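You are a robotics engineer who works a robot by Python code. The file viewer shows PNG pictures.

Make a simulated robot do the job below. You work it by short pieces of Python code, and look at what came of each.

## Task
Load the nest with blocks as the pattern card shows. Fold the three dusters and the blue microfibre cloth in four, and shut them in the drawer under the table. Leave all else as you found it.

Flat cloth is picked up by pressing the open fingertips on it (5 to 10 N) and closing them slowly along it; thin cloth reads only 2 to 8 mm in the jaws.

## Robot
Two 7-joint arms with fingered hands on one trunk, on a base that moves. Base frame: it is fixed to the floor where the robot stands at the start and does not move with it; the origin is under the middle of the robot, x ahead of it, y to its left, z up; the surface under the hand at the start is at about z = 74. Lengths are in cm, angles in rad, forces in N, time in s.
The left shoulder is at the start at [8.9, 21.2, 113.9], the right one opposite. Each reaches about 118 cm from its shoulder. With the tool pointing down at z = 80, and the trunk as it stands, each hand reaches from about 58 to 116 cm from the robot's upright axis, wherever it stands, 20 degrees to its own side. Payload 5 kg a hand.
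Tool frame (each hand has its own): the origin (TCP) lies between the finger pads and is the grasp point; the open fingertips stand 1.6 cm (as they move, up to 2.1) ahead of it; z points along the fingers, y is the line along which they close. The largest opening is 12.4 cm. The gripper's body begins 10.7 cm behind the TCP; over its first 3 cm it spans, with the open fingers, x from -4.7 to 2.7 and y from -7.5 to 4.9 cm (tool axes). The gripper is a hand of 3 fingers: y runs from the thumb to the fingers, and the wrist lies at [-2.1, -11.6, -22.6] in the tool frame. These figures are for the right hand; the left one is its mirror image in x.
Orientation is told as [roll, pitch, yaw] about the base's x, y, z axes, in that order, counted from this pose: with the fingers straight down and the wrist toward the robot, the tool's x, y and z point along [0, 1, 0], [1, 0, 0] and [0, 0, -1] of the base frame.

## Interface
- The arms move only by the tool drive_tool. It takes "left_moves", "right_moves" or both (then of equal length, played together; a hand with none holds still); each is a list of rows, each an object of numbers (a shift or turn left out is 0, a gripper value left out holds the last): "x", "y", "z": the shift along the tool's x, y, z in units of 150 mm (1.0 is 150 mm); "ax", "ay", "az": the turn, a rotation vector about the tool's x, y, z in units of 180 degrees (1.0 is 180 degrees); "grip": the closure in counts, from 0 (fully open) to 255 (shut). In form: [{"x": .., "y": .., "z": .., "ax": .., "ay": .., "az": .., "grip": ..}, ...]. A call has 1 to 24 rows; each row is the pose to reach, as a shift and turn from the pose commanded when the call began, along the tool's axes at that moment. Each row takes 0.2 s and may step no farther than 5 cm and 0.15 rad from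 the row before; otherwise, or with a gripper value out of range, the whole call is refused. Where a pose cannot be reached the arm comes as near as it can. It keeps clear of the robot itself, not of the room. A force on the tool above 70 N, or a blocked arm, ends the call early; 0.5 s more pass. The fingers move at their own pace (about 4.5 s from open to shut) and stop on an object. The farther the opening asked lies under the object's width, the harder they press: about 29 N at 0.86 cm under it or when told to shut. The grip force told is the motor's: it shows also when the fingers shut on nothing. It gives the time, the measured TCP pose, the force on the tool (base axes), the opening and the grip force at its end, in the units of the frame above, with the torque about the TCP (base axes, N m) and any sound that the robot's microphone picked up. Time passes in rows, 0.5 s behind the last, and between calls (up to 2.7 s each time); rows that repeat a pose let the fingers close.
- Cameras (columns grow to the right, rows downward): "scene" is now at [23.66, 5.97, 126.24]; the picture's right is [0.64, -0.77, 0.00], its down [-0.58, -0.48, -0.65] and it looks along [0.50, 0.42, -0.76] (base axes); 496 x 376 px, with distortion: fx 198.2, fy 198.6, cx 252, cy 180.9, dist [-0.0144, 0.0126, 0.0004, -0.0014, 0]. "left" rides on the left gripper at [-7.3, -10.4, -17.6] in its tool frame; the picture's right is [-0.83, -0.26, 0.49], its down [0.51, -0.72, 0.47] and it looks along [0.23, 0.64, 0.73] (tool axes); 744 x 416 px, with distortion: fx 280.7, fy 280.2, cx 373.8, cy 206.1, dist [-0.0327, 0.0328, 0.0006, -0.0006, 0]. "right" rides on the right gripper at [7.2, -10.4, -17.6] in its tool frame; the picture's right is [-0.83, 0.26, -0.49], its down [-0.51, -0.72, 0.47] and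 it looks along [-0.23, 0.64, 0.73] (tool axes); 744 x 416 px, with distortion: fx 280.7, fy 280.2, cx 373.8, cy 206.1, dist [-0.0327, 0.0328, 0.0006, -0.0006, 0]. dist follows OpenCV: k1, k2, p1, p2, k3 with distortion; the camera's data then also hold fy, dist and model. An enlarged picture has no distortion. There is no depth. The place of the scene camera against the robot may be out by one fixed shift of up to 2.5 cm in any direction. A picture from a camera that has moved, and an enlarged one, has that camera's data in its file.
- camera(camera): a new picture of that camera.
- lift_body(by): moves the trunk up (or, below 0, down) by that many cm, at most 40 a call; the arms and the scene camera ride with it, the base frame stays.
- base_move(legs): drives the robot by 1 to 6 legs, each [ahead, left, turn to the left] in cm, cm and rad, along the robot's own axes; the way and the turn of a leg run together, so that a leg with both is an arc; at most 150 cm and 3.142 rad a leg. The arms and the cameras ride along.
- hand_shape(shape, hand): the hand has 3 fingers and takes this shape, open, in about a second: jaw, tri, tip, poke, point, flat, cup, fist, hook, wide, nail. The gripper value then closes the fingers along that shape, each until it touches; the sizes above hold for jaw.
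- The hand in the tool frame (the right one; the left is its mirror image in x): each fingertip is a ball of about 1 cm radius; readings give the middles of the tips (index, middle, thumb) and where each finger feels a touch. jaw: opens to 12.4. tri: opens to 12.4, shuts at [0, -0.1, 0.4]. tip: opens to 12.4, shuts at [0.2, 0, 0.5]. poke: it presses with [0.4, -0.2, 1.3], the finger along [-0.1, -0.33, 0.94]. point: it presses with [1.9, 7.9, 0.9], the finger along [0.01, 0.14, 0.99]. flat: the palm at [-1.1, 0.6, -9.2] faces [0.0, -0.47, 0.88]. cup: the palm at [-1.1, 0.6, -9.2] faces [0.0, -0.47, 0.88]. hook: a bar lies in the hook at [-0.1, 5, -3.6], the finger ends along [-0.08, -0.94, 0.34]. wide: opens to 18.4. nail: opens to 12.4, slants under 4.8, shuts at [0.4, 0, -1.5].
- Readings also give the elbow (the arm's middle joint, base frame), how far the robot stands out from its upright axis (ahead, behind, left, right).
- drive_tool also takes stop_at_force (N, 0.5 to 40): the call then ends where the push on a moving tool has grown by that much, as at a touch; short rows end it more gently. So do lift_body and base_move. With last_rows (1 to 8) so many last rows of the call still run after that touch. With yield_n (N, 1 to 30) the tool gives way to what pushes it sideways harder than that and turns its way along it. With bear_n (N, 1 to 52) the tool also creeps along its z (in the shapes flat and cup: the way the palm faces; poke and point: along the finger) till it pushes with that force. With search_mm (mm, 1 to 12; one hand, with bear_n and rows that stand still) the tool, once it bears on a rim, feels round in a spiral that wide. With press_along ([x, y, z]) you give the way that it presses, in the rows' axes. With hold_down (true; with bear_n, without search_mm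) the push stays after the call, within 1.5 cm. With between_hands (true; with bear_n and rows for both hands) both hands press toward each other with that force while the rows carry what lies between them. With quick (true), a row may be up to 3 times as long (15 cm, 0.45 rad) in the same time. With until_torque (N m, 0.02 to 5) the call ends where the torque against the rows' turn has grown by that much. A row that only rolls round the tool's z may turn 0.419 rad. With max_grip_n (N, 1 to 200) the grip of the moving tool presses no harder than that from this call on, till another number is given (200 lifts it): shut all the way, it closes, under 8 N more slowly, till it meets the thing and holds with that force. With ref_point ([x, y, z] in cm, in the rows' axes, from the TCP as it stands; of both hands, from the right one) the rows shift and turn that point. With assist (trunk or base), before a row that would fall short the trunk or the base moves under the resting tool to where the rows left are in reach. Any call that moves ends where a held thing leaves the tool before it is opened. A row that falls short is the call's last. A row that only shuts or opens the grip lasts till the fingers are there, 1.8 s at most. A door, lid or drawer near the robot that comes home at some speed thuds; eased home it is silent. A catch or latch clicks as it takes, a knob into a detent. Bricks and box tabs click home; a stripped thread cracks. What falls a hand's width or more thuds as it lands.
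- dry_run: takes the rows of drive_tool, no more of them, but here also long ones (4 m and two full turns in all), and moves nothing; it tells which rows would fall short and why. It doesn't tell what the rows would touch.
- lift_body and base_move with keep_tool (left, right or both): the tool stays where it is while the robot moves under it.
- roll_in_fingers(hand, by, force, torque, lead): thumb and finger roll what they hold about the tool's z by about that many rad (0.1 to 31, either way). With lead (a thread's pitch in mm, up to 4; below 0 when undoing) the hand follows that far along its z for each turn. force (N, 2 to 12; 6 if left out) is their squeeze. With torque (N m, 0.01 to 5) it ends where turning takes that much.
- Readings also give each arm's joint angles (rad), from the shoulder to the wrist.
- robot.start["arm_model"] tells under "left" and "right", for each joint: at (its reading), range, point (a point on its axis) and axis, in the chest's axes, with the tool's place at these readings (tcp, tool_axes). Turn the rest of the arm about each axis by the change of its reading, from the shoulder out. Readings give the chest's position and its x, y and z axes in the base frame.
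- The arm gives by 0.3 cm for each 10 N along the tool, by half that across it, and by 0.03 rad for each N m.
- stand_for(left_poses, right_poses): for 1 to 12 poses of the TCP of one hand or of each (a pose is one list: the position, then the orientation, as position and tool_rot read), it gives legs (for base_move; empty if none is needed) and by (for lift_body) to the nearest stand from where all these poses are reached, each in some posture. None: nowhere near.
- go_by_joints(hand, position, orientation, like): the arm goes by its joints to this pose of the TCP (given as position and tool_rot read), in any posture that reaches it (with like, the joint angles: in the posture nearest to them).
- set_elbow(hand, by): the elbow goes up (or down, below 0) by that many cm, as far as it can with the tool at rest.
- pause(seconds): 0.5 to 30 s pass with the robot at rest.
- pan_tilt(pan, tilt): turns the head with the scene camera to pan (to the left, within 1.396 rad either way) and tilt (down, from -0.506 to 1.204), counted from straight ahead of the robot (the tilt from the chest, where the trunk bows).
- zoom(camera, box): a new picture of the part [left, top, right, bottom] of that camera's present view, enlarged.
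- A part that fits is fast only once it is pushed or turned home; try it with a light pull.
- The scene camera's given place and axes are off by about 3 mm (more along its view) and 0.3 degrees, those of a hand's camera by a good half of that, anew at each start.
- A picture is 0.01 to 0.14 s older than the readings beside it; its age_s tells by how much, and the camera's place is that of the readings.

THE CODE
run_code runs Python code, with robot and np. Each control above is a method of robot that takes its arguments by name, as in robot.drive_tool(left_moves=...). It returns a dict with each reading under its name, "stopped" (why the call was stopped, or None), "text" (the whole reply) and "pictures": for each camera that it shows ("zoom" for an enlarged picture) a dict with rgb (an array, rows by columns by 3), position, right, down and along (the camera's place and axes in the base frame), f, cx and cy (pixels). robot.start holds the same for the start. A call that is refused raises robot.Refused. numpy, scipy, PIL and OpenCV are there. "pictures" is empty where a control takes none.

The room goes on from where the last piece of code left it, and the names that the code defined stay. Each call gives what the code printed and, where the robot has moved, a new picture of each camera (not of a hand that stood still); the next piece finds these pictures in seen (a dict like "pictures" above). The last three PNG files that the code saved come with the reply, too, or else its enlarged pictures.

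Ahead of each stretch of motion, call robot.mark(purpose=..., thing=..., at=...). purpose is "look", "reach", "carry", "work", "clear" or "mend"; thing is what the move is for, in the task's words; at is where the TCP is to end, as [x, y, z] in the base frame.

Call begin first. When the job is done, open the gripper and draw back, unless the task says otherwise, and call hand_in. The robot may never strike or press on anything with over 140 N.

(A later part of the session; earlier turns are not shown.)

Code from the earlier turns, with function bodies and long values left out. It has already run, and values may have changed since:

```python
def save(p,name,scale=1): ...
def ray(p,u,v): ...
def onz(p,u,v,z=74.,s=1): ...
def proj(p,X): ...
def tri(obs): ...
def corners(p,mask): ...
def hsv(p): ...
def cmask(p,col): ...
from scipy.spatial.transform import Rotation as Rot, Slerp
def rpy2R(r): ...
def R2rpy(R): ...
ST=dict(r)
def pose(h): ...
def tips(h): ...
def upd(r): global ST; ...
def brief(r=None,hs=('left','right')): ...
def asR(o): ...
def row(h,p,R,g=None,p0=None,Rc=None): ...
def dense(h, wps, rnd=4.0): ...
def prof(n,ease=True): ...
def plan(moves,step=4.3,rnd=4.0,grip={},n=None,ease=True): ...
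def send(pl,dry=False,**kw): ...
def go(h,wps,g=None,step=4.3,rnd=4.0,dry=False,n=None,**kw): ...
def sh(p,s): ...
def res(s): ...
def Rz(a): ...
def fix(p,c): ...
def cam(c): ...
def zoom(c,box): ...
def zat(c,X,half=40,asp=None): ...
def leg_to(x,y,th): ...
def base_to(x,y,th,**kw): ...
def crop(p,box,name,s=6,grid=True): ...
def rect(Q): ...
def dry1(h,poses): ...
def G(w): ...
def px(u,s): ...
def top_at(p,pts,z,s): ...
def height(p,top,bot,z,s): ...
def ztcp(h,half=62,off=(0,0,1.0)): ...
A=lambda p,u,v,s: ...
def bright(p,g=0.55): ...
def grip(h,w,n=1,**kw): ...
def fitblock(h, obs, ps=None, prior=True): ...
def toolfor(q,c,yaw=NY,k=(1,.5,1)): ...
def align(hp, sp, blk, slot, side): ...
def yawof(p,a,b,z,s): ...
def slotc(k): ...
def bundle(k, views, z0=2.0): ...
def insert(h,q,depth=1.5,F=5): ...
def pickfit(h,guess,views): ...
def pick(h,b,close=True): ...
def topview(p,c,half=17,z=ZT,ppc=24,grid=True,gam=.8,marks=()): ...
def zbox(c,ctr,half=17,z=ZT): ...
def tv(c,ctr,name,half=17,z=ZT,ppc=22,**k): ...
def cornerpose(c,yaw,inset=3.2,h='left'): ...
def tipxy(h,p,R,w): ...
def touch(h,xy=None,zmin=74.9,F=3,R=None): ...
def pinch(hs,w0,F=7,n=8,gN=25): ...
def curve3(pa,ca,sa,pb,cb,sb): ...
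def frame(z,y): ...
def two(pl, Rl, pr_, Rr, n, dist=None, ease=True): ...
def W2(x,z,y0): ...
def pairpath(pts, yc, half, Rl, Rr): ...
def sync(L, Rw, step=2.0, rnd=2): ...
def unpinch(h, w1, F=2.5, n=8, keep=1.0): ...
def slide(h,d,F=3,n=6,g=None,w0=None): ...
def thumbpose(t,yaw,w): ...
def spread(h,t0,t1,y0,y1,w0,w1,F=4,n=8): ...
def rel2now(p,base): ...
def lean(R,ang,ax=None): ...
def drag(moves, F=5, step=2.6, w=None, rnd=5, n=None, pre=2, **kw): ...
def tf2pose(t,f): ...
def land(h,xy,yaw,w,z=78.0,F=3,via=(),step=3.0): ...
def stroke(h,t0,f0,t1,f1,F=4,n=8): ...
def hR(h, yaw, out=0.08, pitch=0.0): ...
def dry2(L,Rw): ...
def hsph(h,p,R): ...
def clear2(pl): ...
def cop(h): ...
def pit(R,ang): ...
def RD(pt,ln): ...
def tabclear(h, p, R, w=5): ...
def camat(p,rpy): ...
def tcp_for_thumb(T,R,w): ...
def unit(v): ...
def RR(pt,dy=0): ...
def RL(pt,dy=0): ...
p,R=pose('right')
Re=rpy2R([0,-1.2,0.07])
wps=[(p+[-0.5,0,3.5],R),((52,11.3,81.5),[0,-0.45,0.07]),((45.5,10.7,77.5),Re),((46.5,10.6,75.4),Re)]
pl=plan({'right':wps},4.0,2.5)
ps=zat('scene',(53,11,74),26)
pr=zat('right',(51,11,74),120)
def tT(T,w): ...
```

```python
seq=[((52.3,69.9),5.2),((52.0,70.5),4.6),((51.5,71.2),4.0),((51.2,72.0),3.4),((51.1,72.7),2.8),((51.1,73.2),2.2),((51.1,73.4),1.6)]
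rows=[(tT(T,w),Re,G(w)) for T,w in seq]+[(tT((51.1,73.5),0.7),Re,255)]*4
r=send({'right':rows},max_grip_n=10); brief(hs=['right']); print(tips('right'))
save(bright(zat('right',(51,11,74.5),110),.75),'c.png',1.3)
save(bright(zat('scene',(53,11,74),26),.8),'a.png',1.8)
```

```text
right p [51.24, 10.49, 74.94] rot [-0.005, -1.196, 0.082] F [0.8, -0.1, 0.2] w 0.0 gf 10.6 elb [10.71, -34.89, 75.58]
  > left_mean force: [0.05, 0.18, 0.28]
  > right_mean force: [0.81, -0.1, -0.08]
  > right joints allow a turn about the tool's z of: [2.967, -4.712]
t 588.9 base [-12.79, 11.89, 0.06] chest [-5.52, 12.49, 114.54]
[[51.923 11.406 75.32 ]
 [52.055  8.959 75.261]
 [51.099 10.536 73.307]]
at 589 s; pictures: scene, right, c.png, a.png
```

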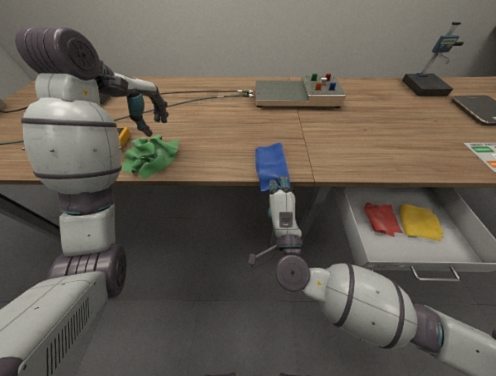

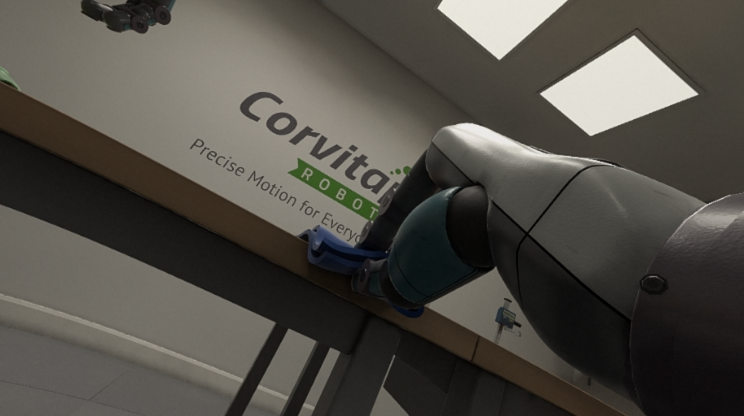

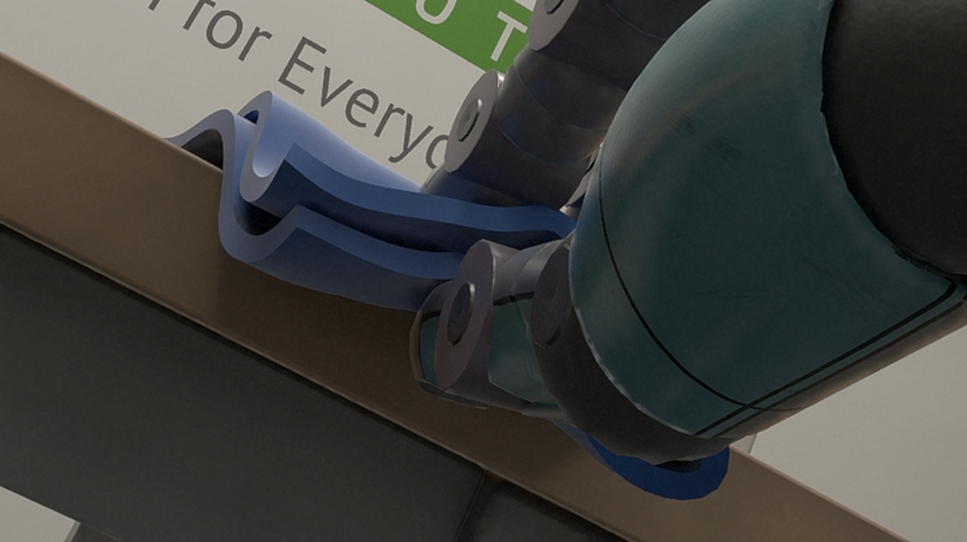

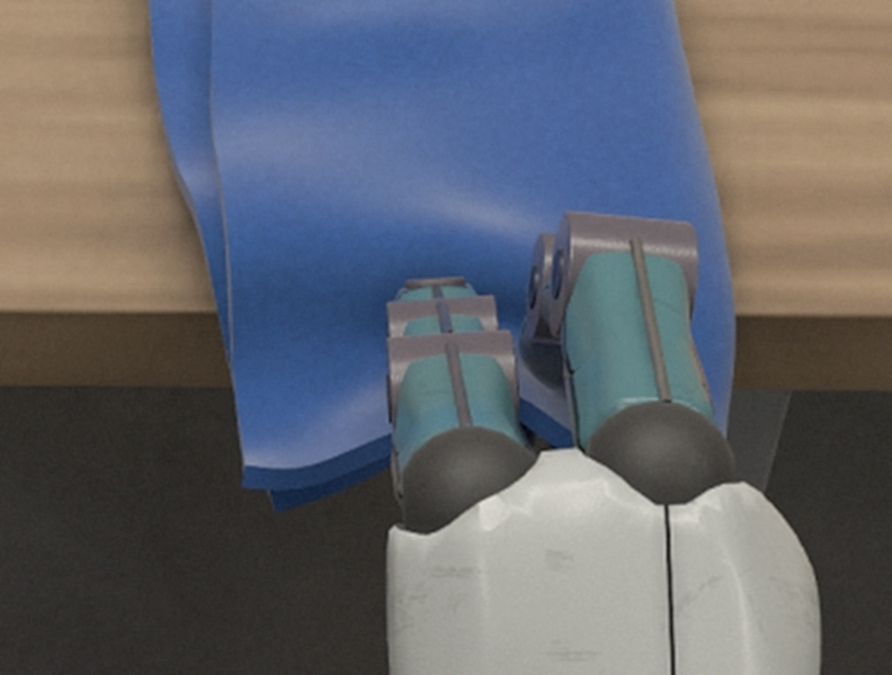

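```python
wps=[((52.5,10.5,79),Re),((57,8,89),[0,-0.7,0.2]),((60,0,96.5),[0,-0.2,0.8]),((58,-14,96.5),RD(0,0))]
print(dry1('right',wps+[((42,-40,92),RD(0,0)),((41.5,-44,77),RD(0,0)),((41.5,-56,67),RD(-0.1,0)),((41.5,-47,60.5),RD(0.45,0))]))
robot.mark(purpose='carry',thing='blue microfibre cloth',at=[58,-14,96.5])
r=go('right',wps,step=3.2,rnd=3); brief(hs=['right'])
p,_=pose('right')
ps=zat('scene',p+[0,0,-9],56); pr=zat('right',p+[0,0,-8],150)
save(bright(ps,.75),'a.png',1.8); save(bright(pr,.75),'b.png',1.3)
```

```text
every row is in reach
right p [58.04, -14.02, 96.41] rot [0.002, -0.009, 1.625] F [1.0, 0.1, -0.6] w 0.0 gf 10.1 elb [24.6, -47.19, 105.11]
  > right joints allow a turn about the tool's z of: [3.665, -2.269]
t 595.1 base [-12.79, 11.89, 0.06] chest [-5.51, 12.48, 114.54]
at 596 s; pictures: scene, right, a.png, b.png
```

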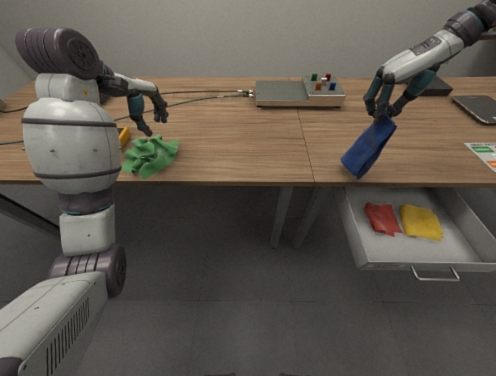

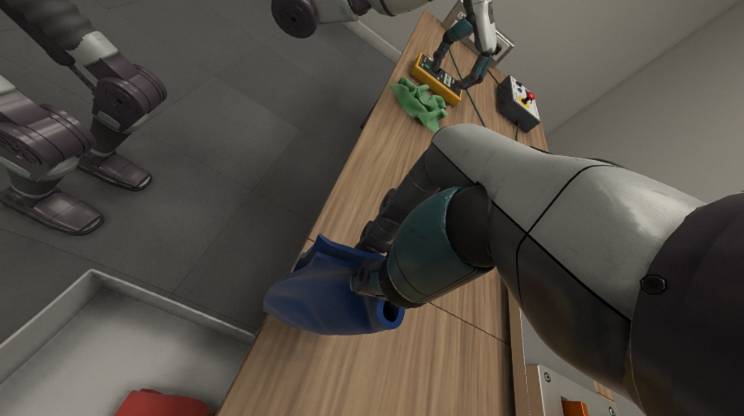

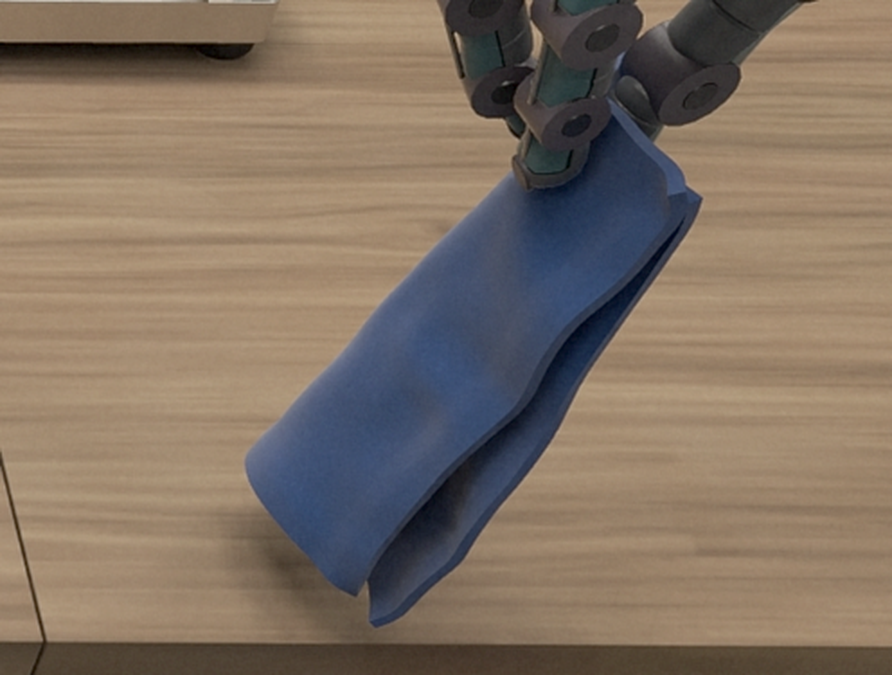

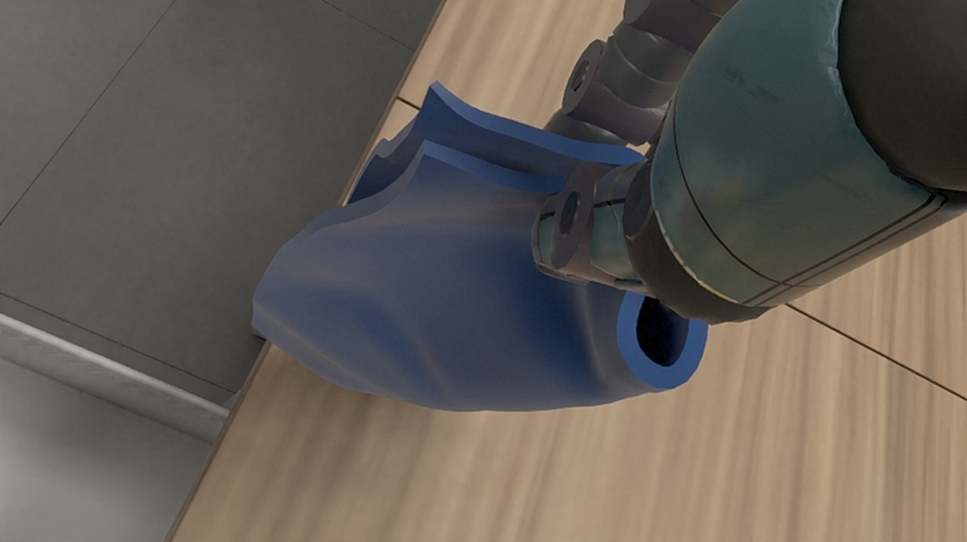

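```python
X=40.8
w1=[((46,-30,95),RD(0,0)),((X,-41,86),RD(-0.1,0)),((X,-43.3,79),RD(-0.2,0))]
w2=[((X,-44.5,76.2),RD(-0.25,0)),((X,-49,72.6),RD(-0.3,0)),((X,-53.8,69.2),RD(-0.25,0)),((X,-55.8,67.2),RD(-0.1,0)),((X,-53.8,66.0),RD(0.1,0)),((X,-51,64.4),RD(0.3,0)),((X,-49.3,62.9),RD(0.4,0))]
print(dry1('right',w1+w2))
robot.mark(purpose='carry',thing='blue microfibre cloth',at=[X,-47,60.7])
r=go('right',w1,step=3.2,rnd=3)
r=go('right',w2,step=1.7,rnd=1.2); brief(hs=['right'])
tv('right',(42,-49),'a.png',half=11,ppc=30,z=57.7)
save(bright(zat('right',(41,-49,59),150),.75),'b.png',1.3)
save(bright(zat('scene',(42,-49,60),32),.75),'c.png',1.6)
```

```text
every row is in reach
right p [40.83, -49.16, 62.89] rot [0.0, 0.398, 1.625] F [0.7, -0.1, -0.5] w 0.0 gf 9.6 elb [4.72, -55.78, 109.8]
  > right joints allow a turn about the tool's z of: [0.873, -2.094]
t 605.6 base [-12.79, 11.89, 0.06] chest [-5.5, 12.49, 114.5]
at 608 s; pictures: scene, right, a.png, b.png, c.png
```

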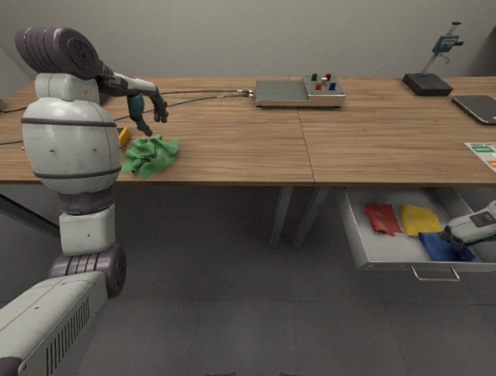

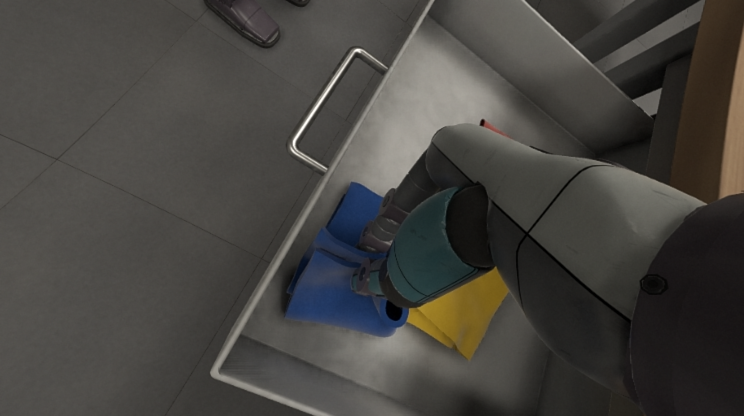

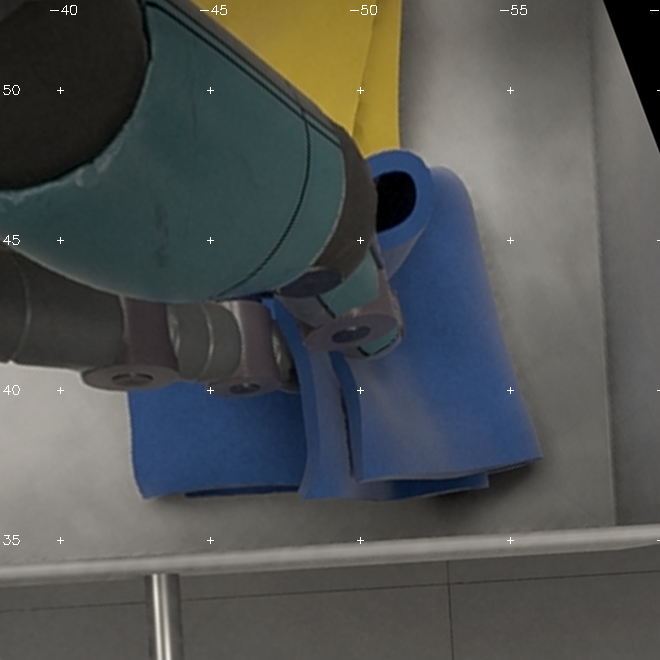

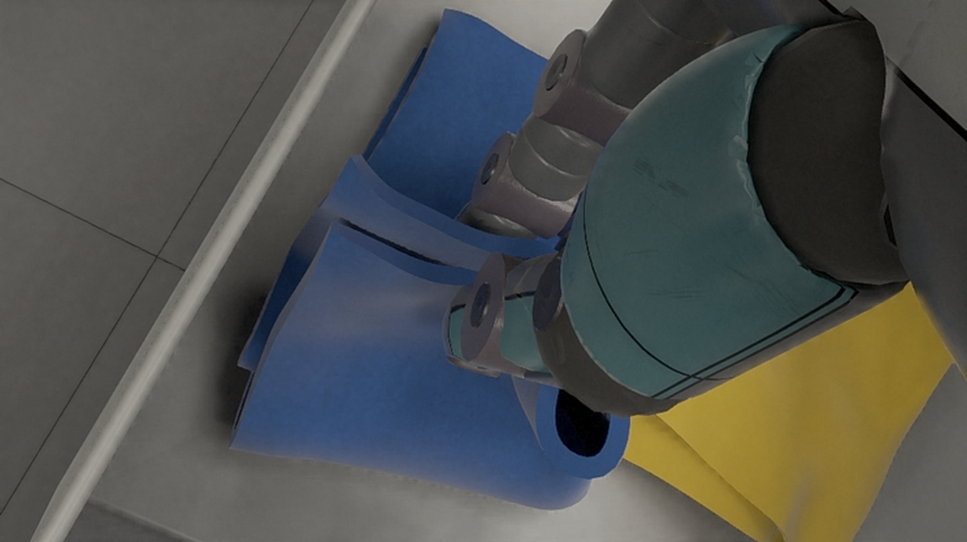

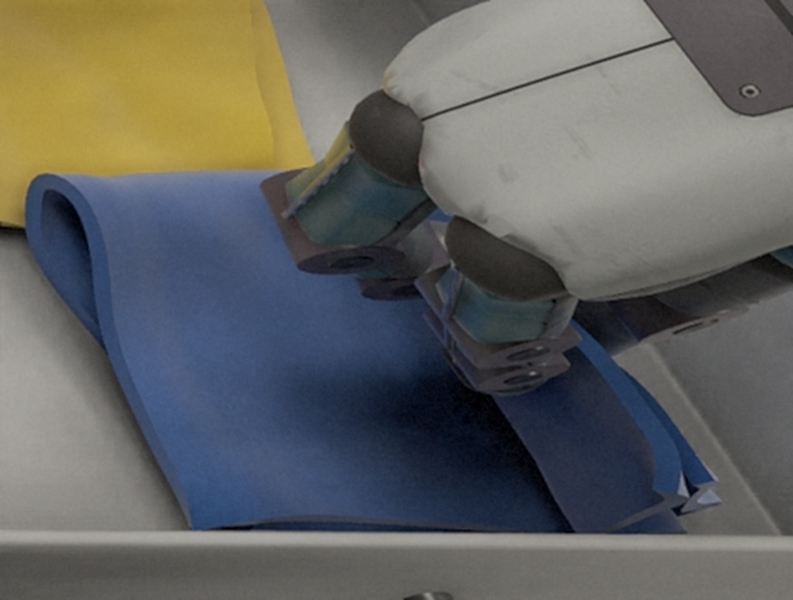

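```python
def RDy(pt,dy): return rpy2R([0,pt,1.626+dy])
w3=[((40.6,-47,62.1),RDy(0.45,0.15)),((40.4,-44.7,61.0),RDy(0.5,0.3))]
print(dry1('right',w3))
r=go('right',w3,step=1.2,rnd=1); brief(hs=['right'])
tv('right',(42,-47),'a.png',half=11,ppc=30,z=58.3)
save(bright(zat('right',(41,-47,59),150),.75),'b.png',1.3)
save(bright(zat('scene',(42,-46,60),32),.75),'c.png',1.6)
```

```text
every row is in reach
right p [40.38, -44.71, 61.04] rot [0.0, 0.494, 1.925] F [1.0, -0.1, -0.4] w 0.0 gf 9.6 elb [5.7, -55.6, 108.3]
  > right joints allow a turn about the tool's z of: [0.873, -2.094]
t 610.2 base [-12.79, 11.89, 0.06] chest [-5.5, 12.49, 114.5]
at 611 s; pictures: scene, right, a.png, b.png, c.png
```

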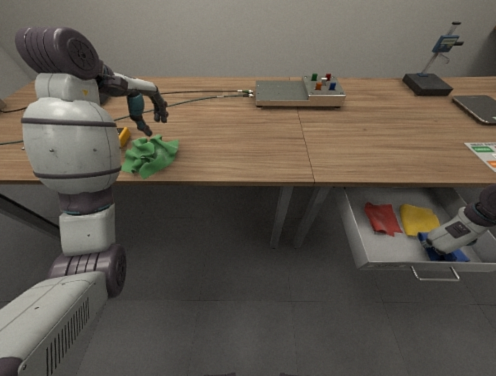

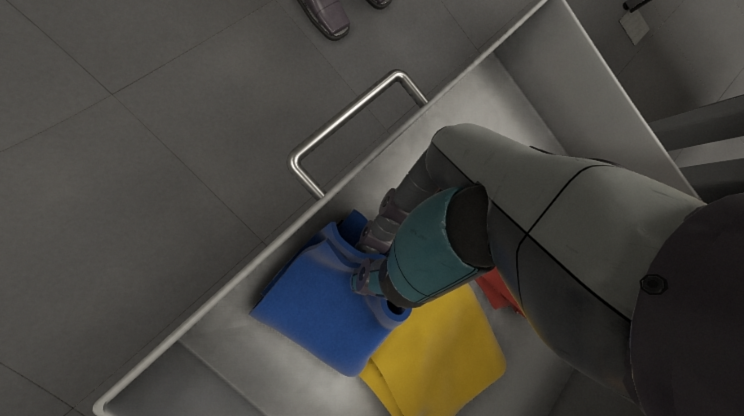

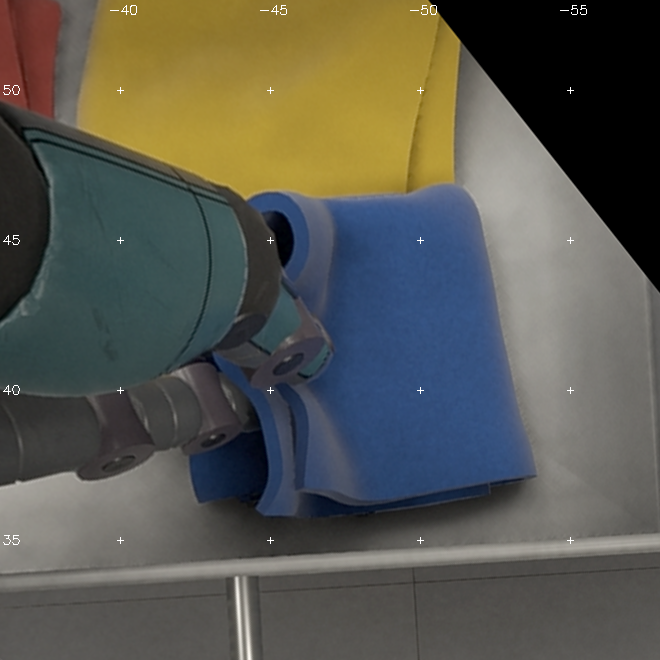

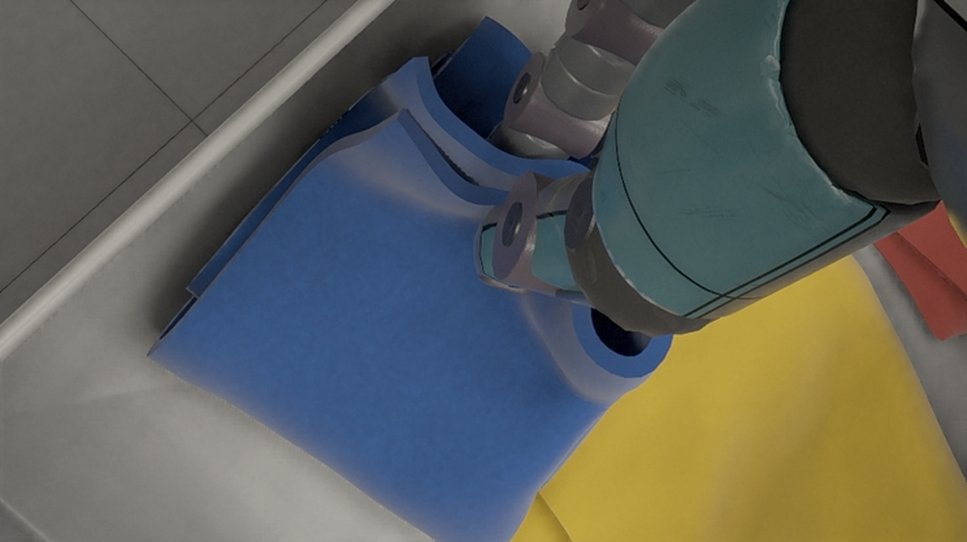

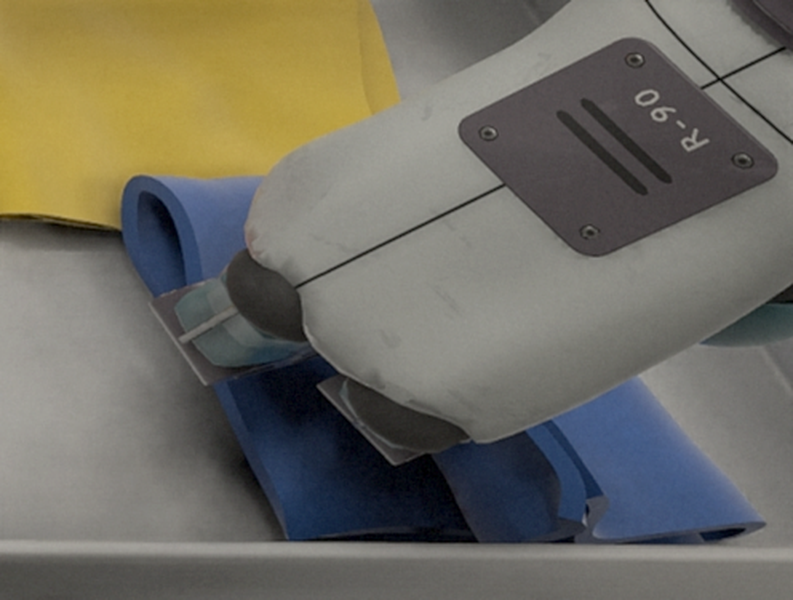

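```python
robot.mark(purpose='clear',thing='blue microfibre cloth',at=[40,-41,60.9])
p,R=pose('right'); R1=RDy(0.05,0.3)
S=Slerp([0,1],Rot.from_matrix([R,R1])); rows=[]; d=np.array([-0.2,0.98,0])
for s in np.linspace(0,1,11)[1:]:
    w=0.5+4.7*s
    rows.append((p+d*((w-0.5)/2+1.3*s**1.4)+[0.5*s,0,-0.1*s],S(s).as_matrix(),G(w)))
r=send({'right':rows},stop_at_force=5); brief(hs=['right']); print(tips('right'))
tv('right',(42,-47),'a.png',half=11,ppc=30,z=58.6)
save(bright(zat('right',(41,-46,59),150),.75),'b.png',1.3)
save(bright(zat('scene',(42,-46,60),32),.75),'c.png',1.6)
```

```text
right p [40.12, -41.16, 60.88] rot [-0.005, 0.051, 1.934] F [0.8, 0.1, -0.3] w 4.99 gf 0.0 elb [7.7, -54.91, 106.2]
  > right joints allow a turn about the tool's z of: [1.222, -1.571]
t 613.1 base [-12.79, 11.89, 0.06] chest [-5.54, 12.47, 114.66]
[[ 38.048 -38.151  60.184]
 [ 40.369 -37.303  60.148]
 [ 41.389 -44.55   60.784]]
at 613 s; pictures: scene, right, a.png, b.png, c.png
```

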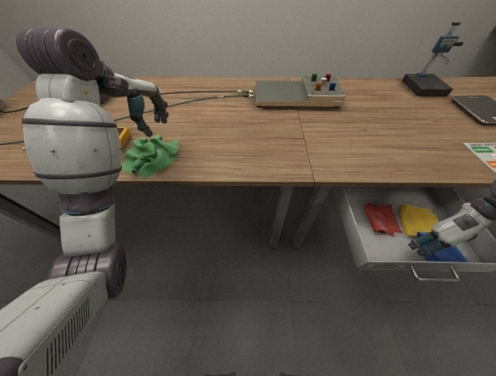

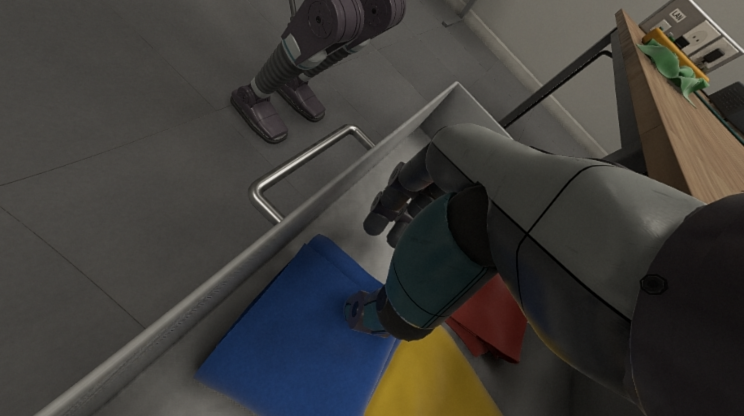

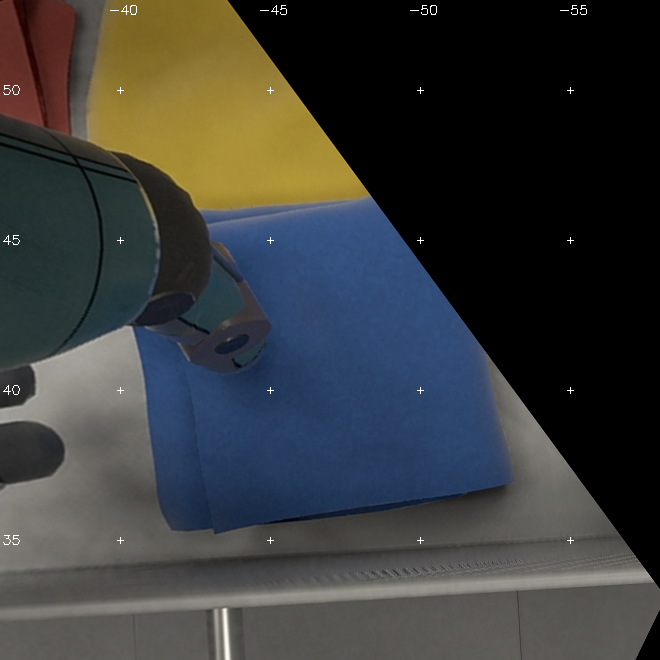

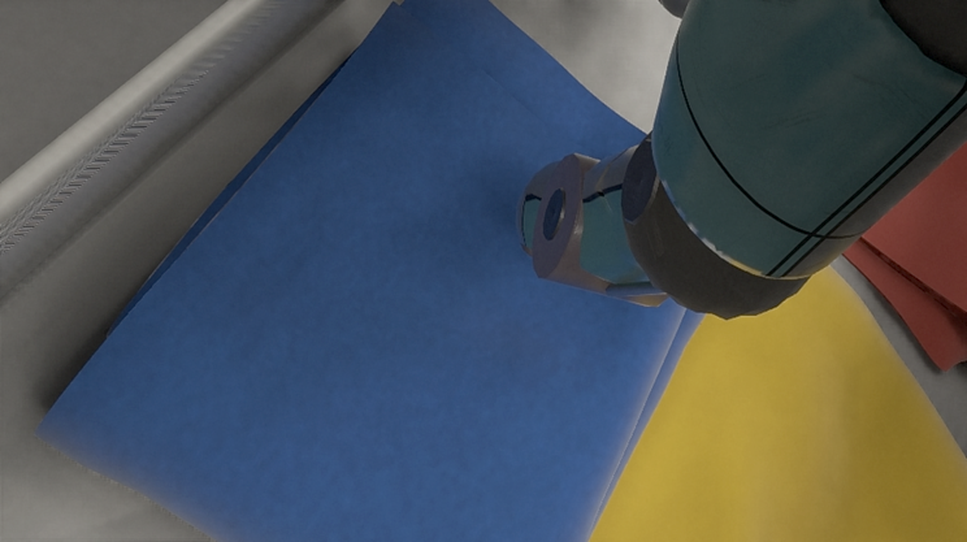

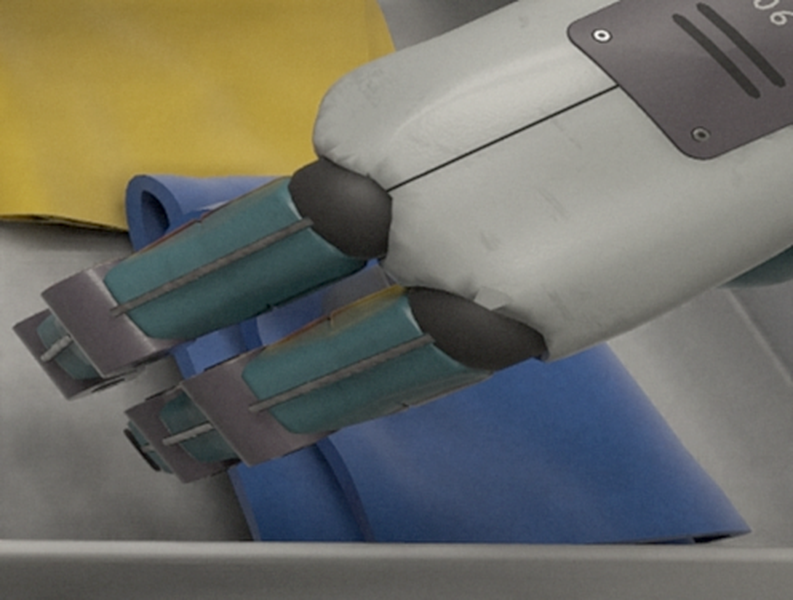

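```python
p,R=pose('right')
robot.mark(purpose='clear',thing='blue microfibre cloth',at=[42,-42,69])
r=go('right',[(p+[0,0,3.5],None),((42,-42,69),RD(0,0))],step=2.5,rnd=2); brief(hs=['right'])
ps=zat('scene',(42,-46,59),32); pr=zat('right',(41.5,-46,59),150)
save(bright(ps,.75),'a.png',1.8); save(bright(pr,.75),'b.png',1.3)
tv('right',(43,-46),'c.png',half=11,z=58.6,ppc=30)
```

```text
right p [42.0, -41.99, 69.02] rot [0.002, 0.004, 1.623] F [0.7, 0.2, -0.4] w 5.07 gf 0.1 elb [4.69, -55.89, 110.4]
  > right joints allow a turn about the tool's z of: [1.047, -1.745]
t 614.9 base [-12.79, 11.89, 0.06] chest [-5.53, 12.47, 114.66]
at 615 s; pictures: scene, right, a.png, b.png, c.png
```

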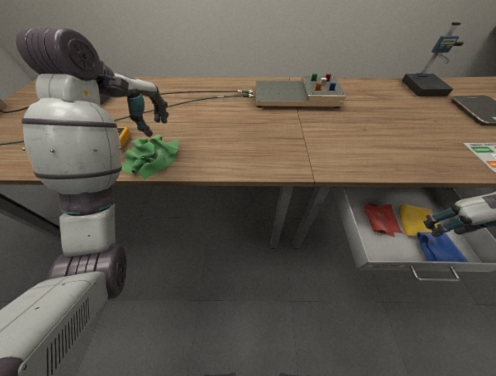

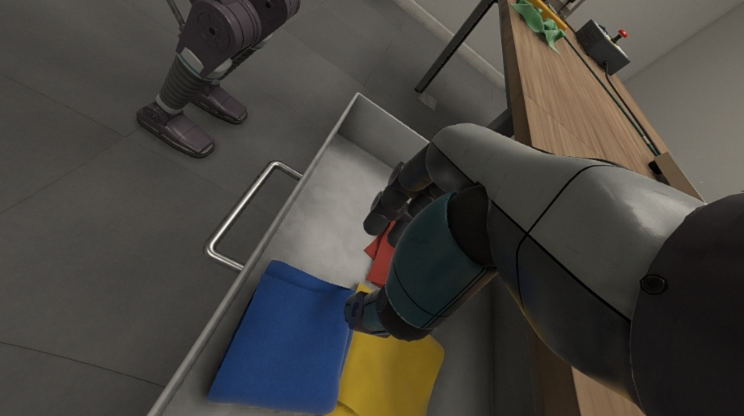

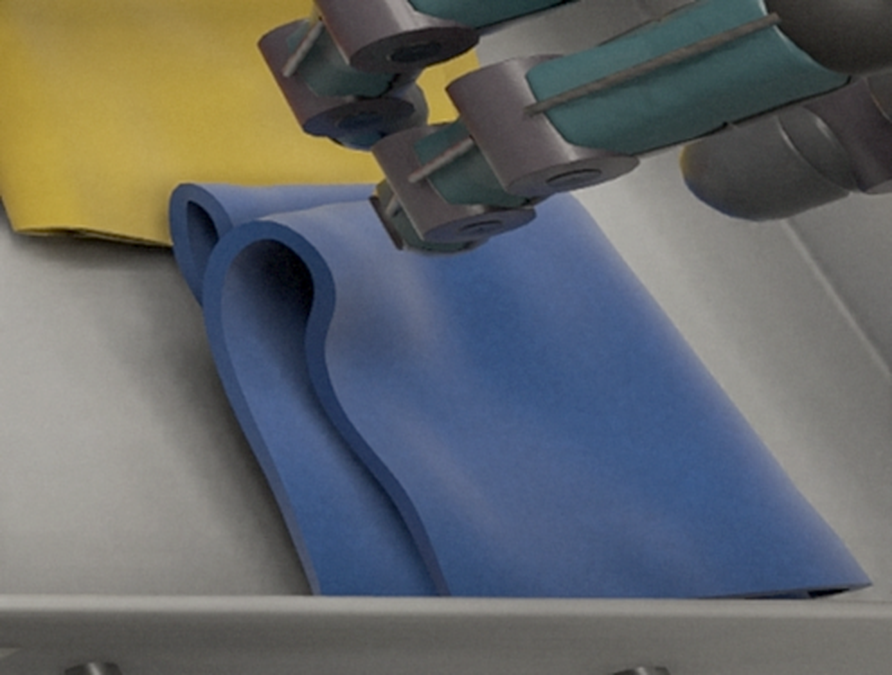

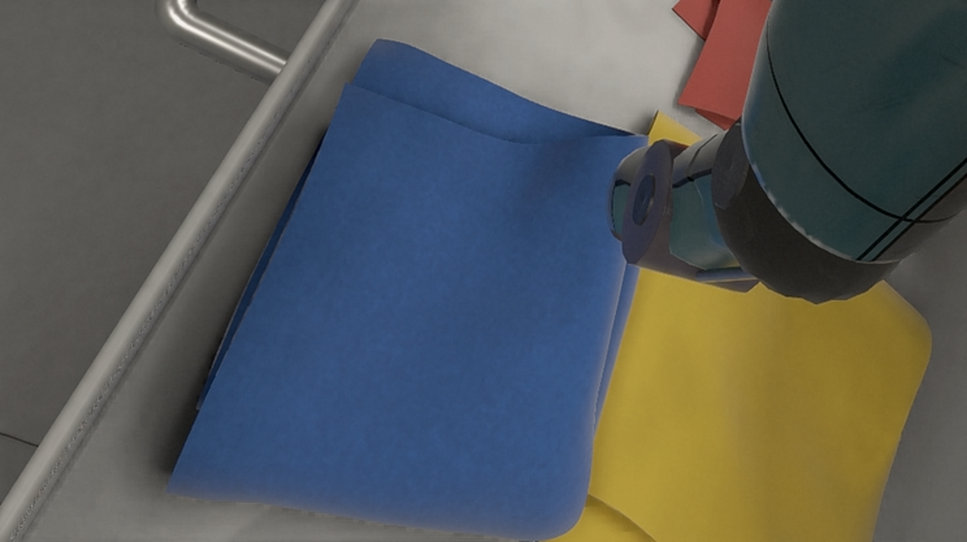

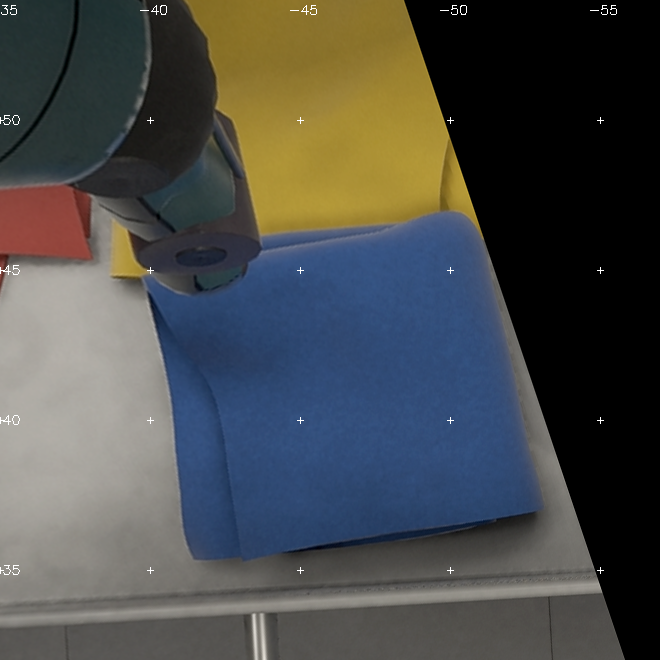

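```python
Rp=RDy(0,0.12); tg=np.array([44.0,-45.5,59.3])
robot.mark(purpose='work',thing='blue microfibre cloth',at=list(tg))
r=go('right',[(tg+[-0.3,0,4.6],Rp),(tg+[0,0,1.2],Rp)],step=2.0,rnd=1.2)
r=go('right',[(tg+[0,0,-0.6],Rp)],n=5,stop_at_force=4)
r=upd(robot.drive_tool(right_moves=[dict()]*6,bear_n=11)); brief(hs=['right']); print(tips('right'))
save(bright(zat('scene',(42,-46,59),32),.75),'c.png',1.4)
p,R=pose('right')
robot.mark(purpose='clear',thing='blue microfibre cloth',at=[42,-42,69])
r=go('right',[(p+[0,0,3.5],None),((42,-42,69),RD(0,0))],step=2.5,rnd=2); brief(hs=['right'])
ps=zat('scene',(42,-46,59),32); pr=zat('right',(41.5,-46,59),150)
save(bright(ps,.75),'a.png',1.8); save(bright(pr,.75),'b.png',1.3)
```

```text
right p [43.98, -45.48, 59.54] rot [-0.004, 0.007, 1.749] F [0.3, 0.6, 9.8] w 5.15 gf 0.1 elb [9.6, -53.9, 103.91]
  > left_mean force: [0.03, 0.22, 0.11]
  > right_mean force: [0.87, 0.55, 6.89]
  > right joints allow a turn about the tool's z of: [1.222, -1.571]
t 619.4 base [-12.79, 11.89, 0.06] chest [-5.61, 12.56, 114.68]
[[ 42.53  -42.097  58.972]
 [ 44.874 -41.858  59.032]
 [ 44.682 -49.085  59.216]]
right p [42.03, -42.07, 68.53] rot [0.004, 0.0, 1.628] F [0.6, 0.1, -0.2] w 5.3 gf 0.0 elb [4.89, -55.79, 110.0]
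  > right joints allow a turn about the tool's z of: [1.047, -1.745]
t 621.1 base [-12.79, 11.89, 0.06] chest [-5.54, 12.47, 114.68]
at 621 s; pictures: scene, right, c.png, a.png, b.png
```

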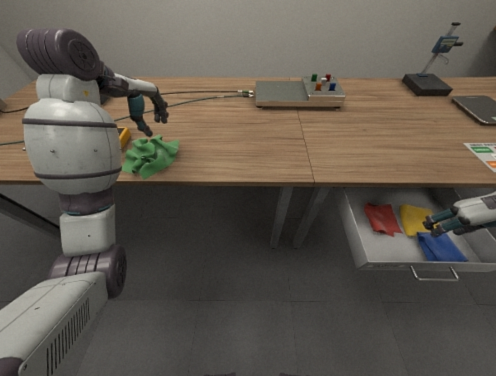

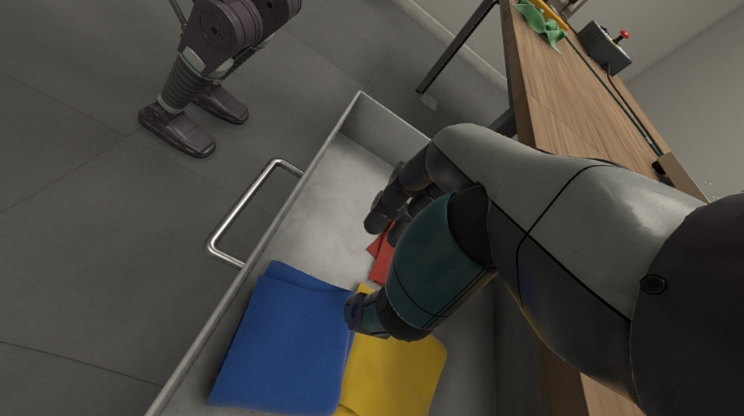

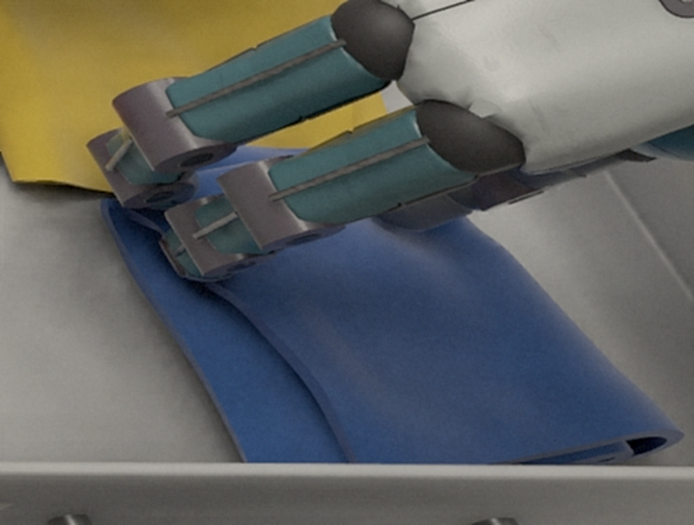

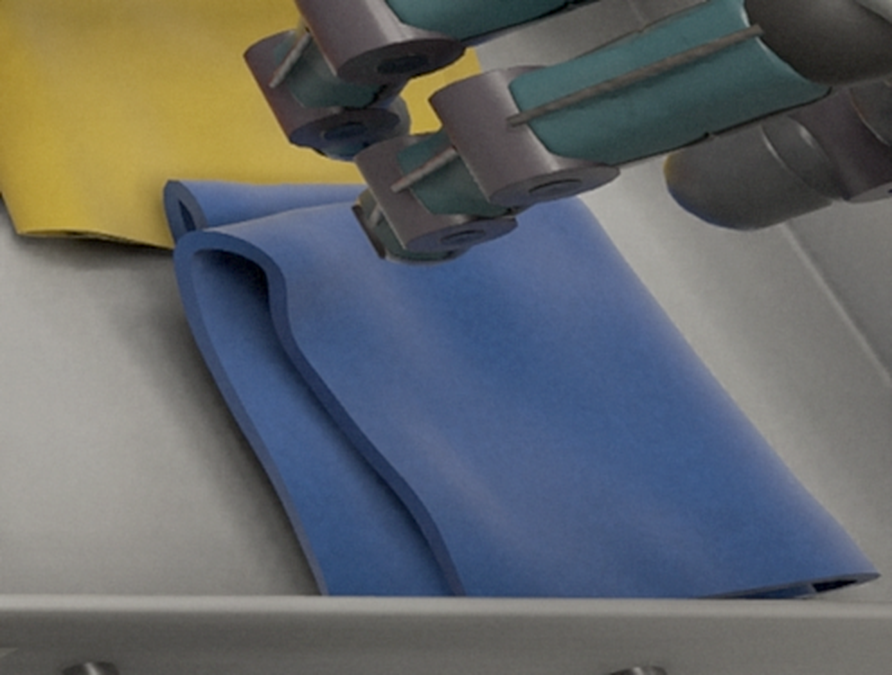

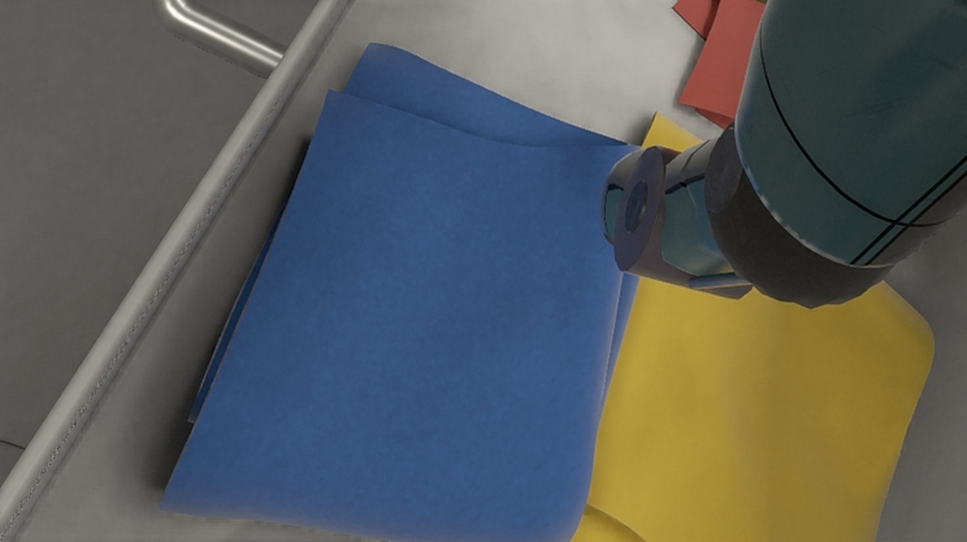

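```python
tv('left',(62,53),'a.png',half=14,ppc=30)
tv('scene',(62,53),'b.png',half=14,ppc=30)
print(dry1('left',[((64,48.5,79),[0,0,-0.1]),((64,48.5,75.8),[0,0,-0.1]),((70,24,75.8),[0,0,0.0])]))
print(ST['left_joint angles'])
```

```text
left hand would fall short: row 3 (row 3: joint 5, 7 at its end (1 is at the shoulder); short by 20.2 cm and 0.105 rad; another posture of the arm reaches the last pose; with assist the robot looks for a place from which the rows are in reach)
[1.168, 0.33, 0.077, 1.897, -2.634, 1.852, 3.011]
at 621 s; pictures: scene, a.png, b.png
```

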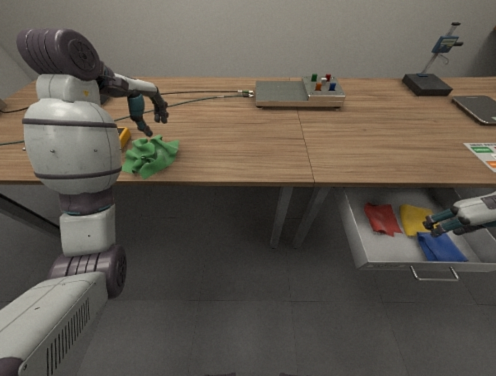

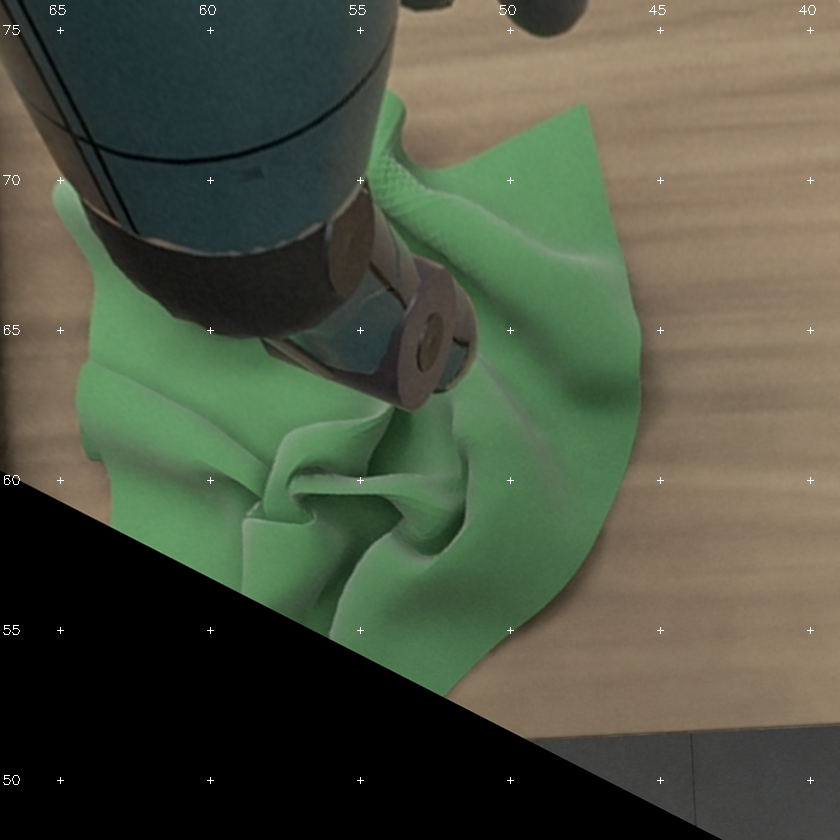

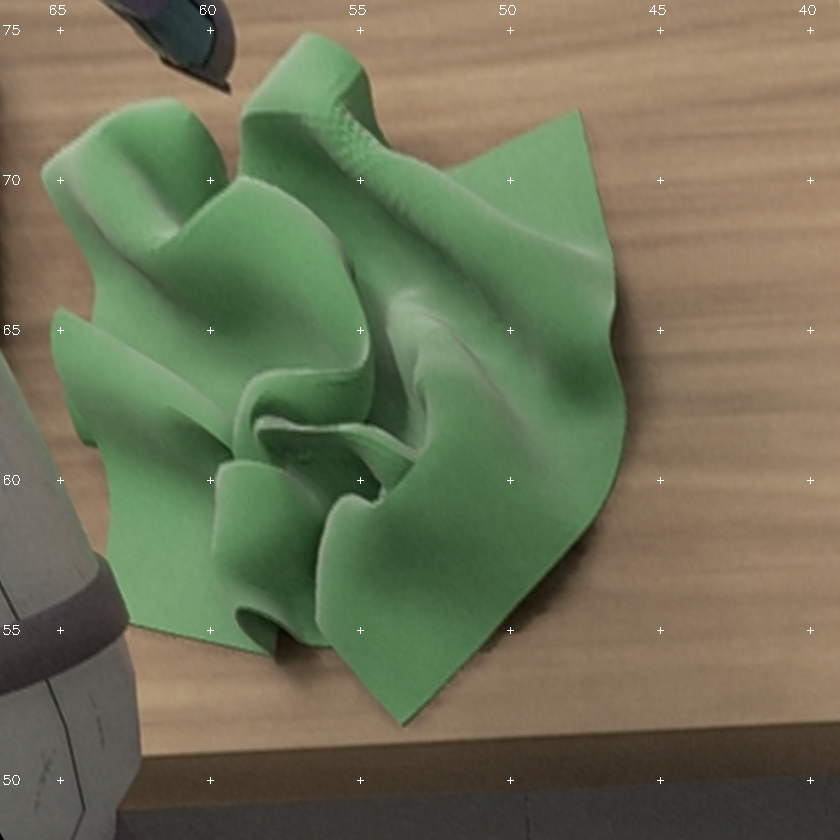

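```python
robot.mark(purpose='reach',thing='green duster',at=[62,49,88])
try:
    r=upd(robot.go_by_joints(hand='left',position=[62,49,88],orientation=[0,0,-0.15],like=[1.344,1.164,-0.665,1.988,0.988,-1.269,0.609])); brief(hs=['left']); print(ST['left_joint angles'])
except robot.Refused as e: print('refused',e)
print(dry1('left',[((64,48.5,79),[0,0,-0.15]),((64,48.5,75.8),[0,0,-0.15]),((70,24,75.8),[0,0,0.1])]))
tv('scene',(62,53),'b.png',half=14,ppc=24)
```

```text
left p [62.02, 49.0, 88.0] rot [-0.002, -0.002, -0.15] F [0.1, 0.5, 0.1] w 4.99 gf 0.0 elb [14.39, 74.7, 97.98]
t 628.4 base [-12.79, 11.89, 0.06] chest [-5.55, 12.46, 114.69]
[1.435, 1.03, -0.703, 1.906, 1.014, -1.299, 0.464]
every row is in reach
at 628 s; pictures: scene, left, b.png
```

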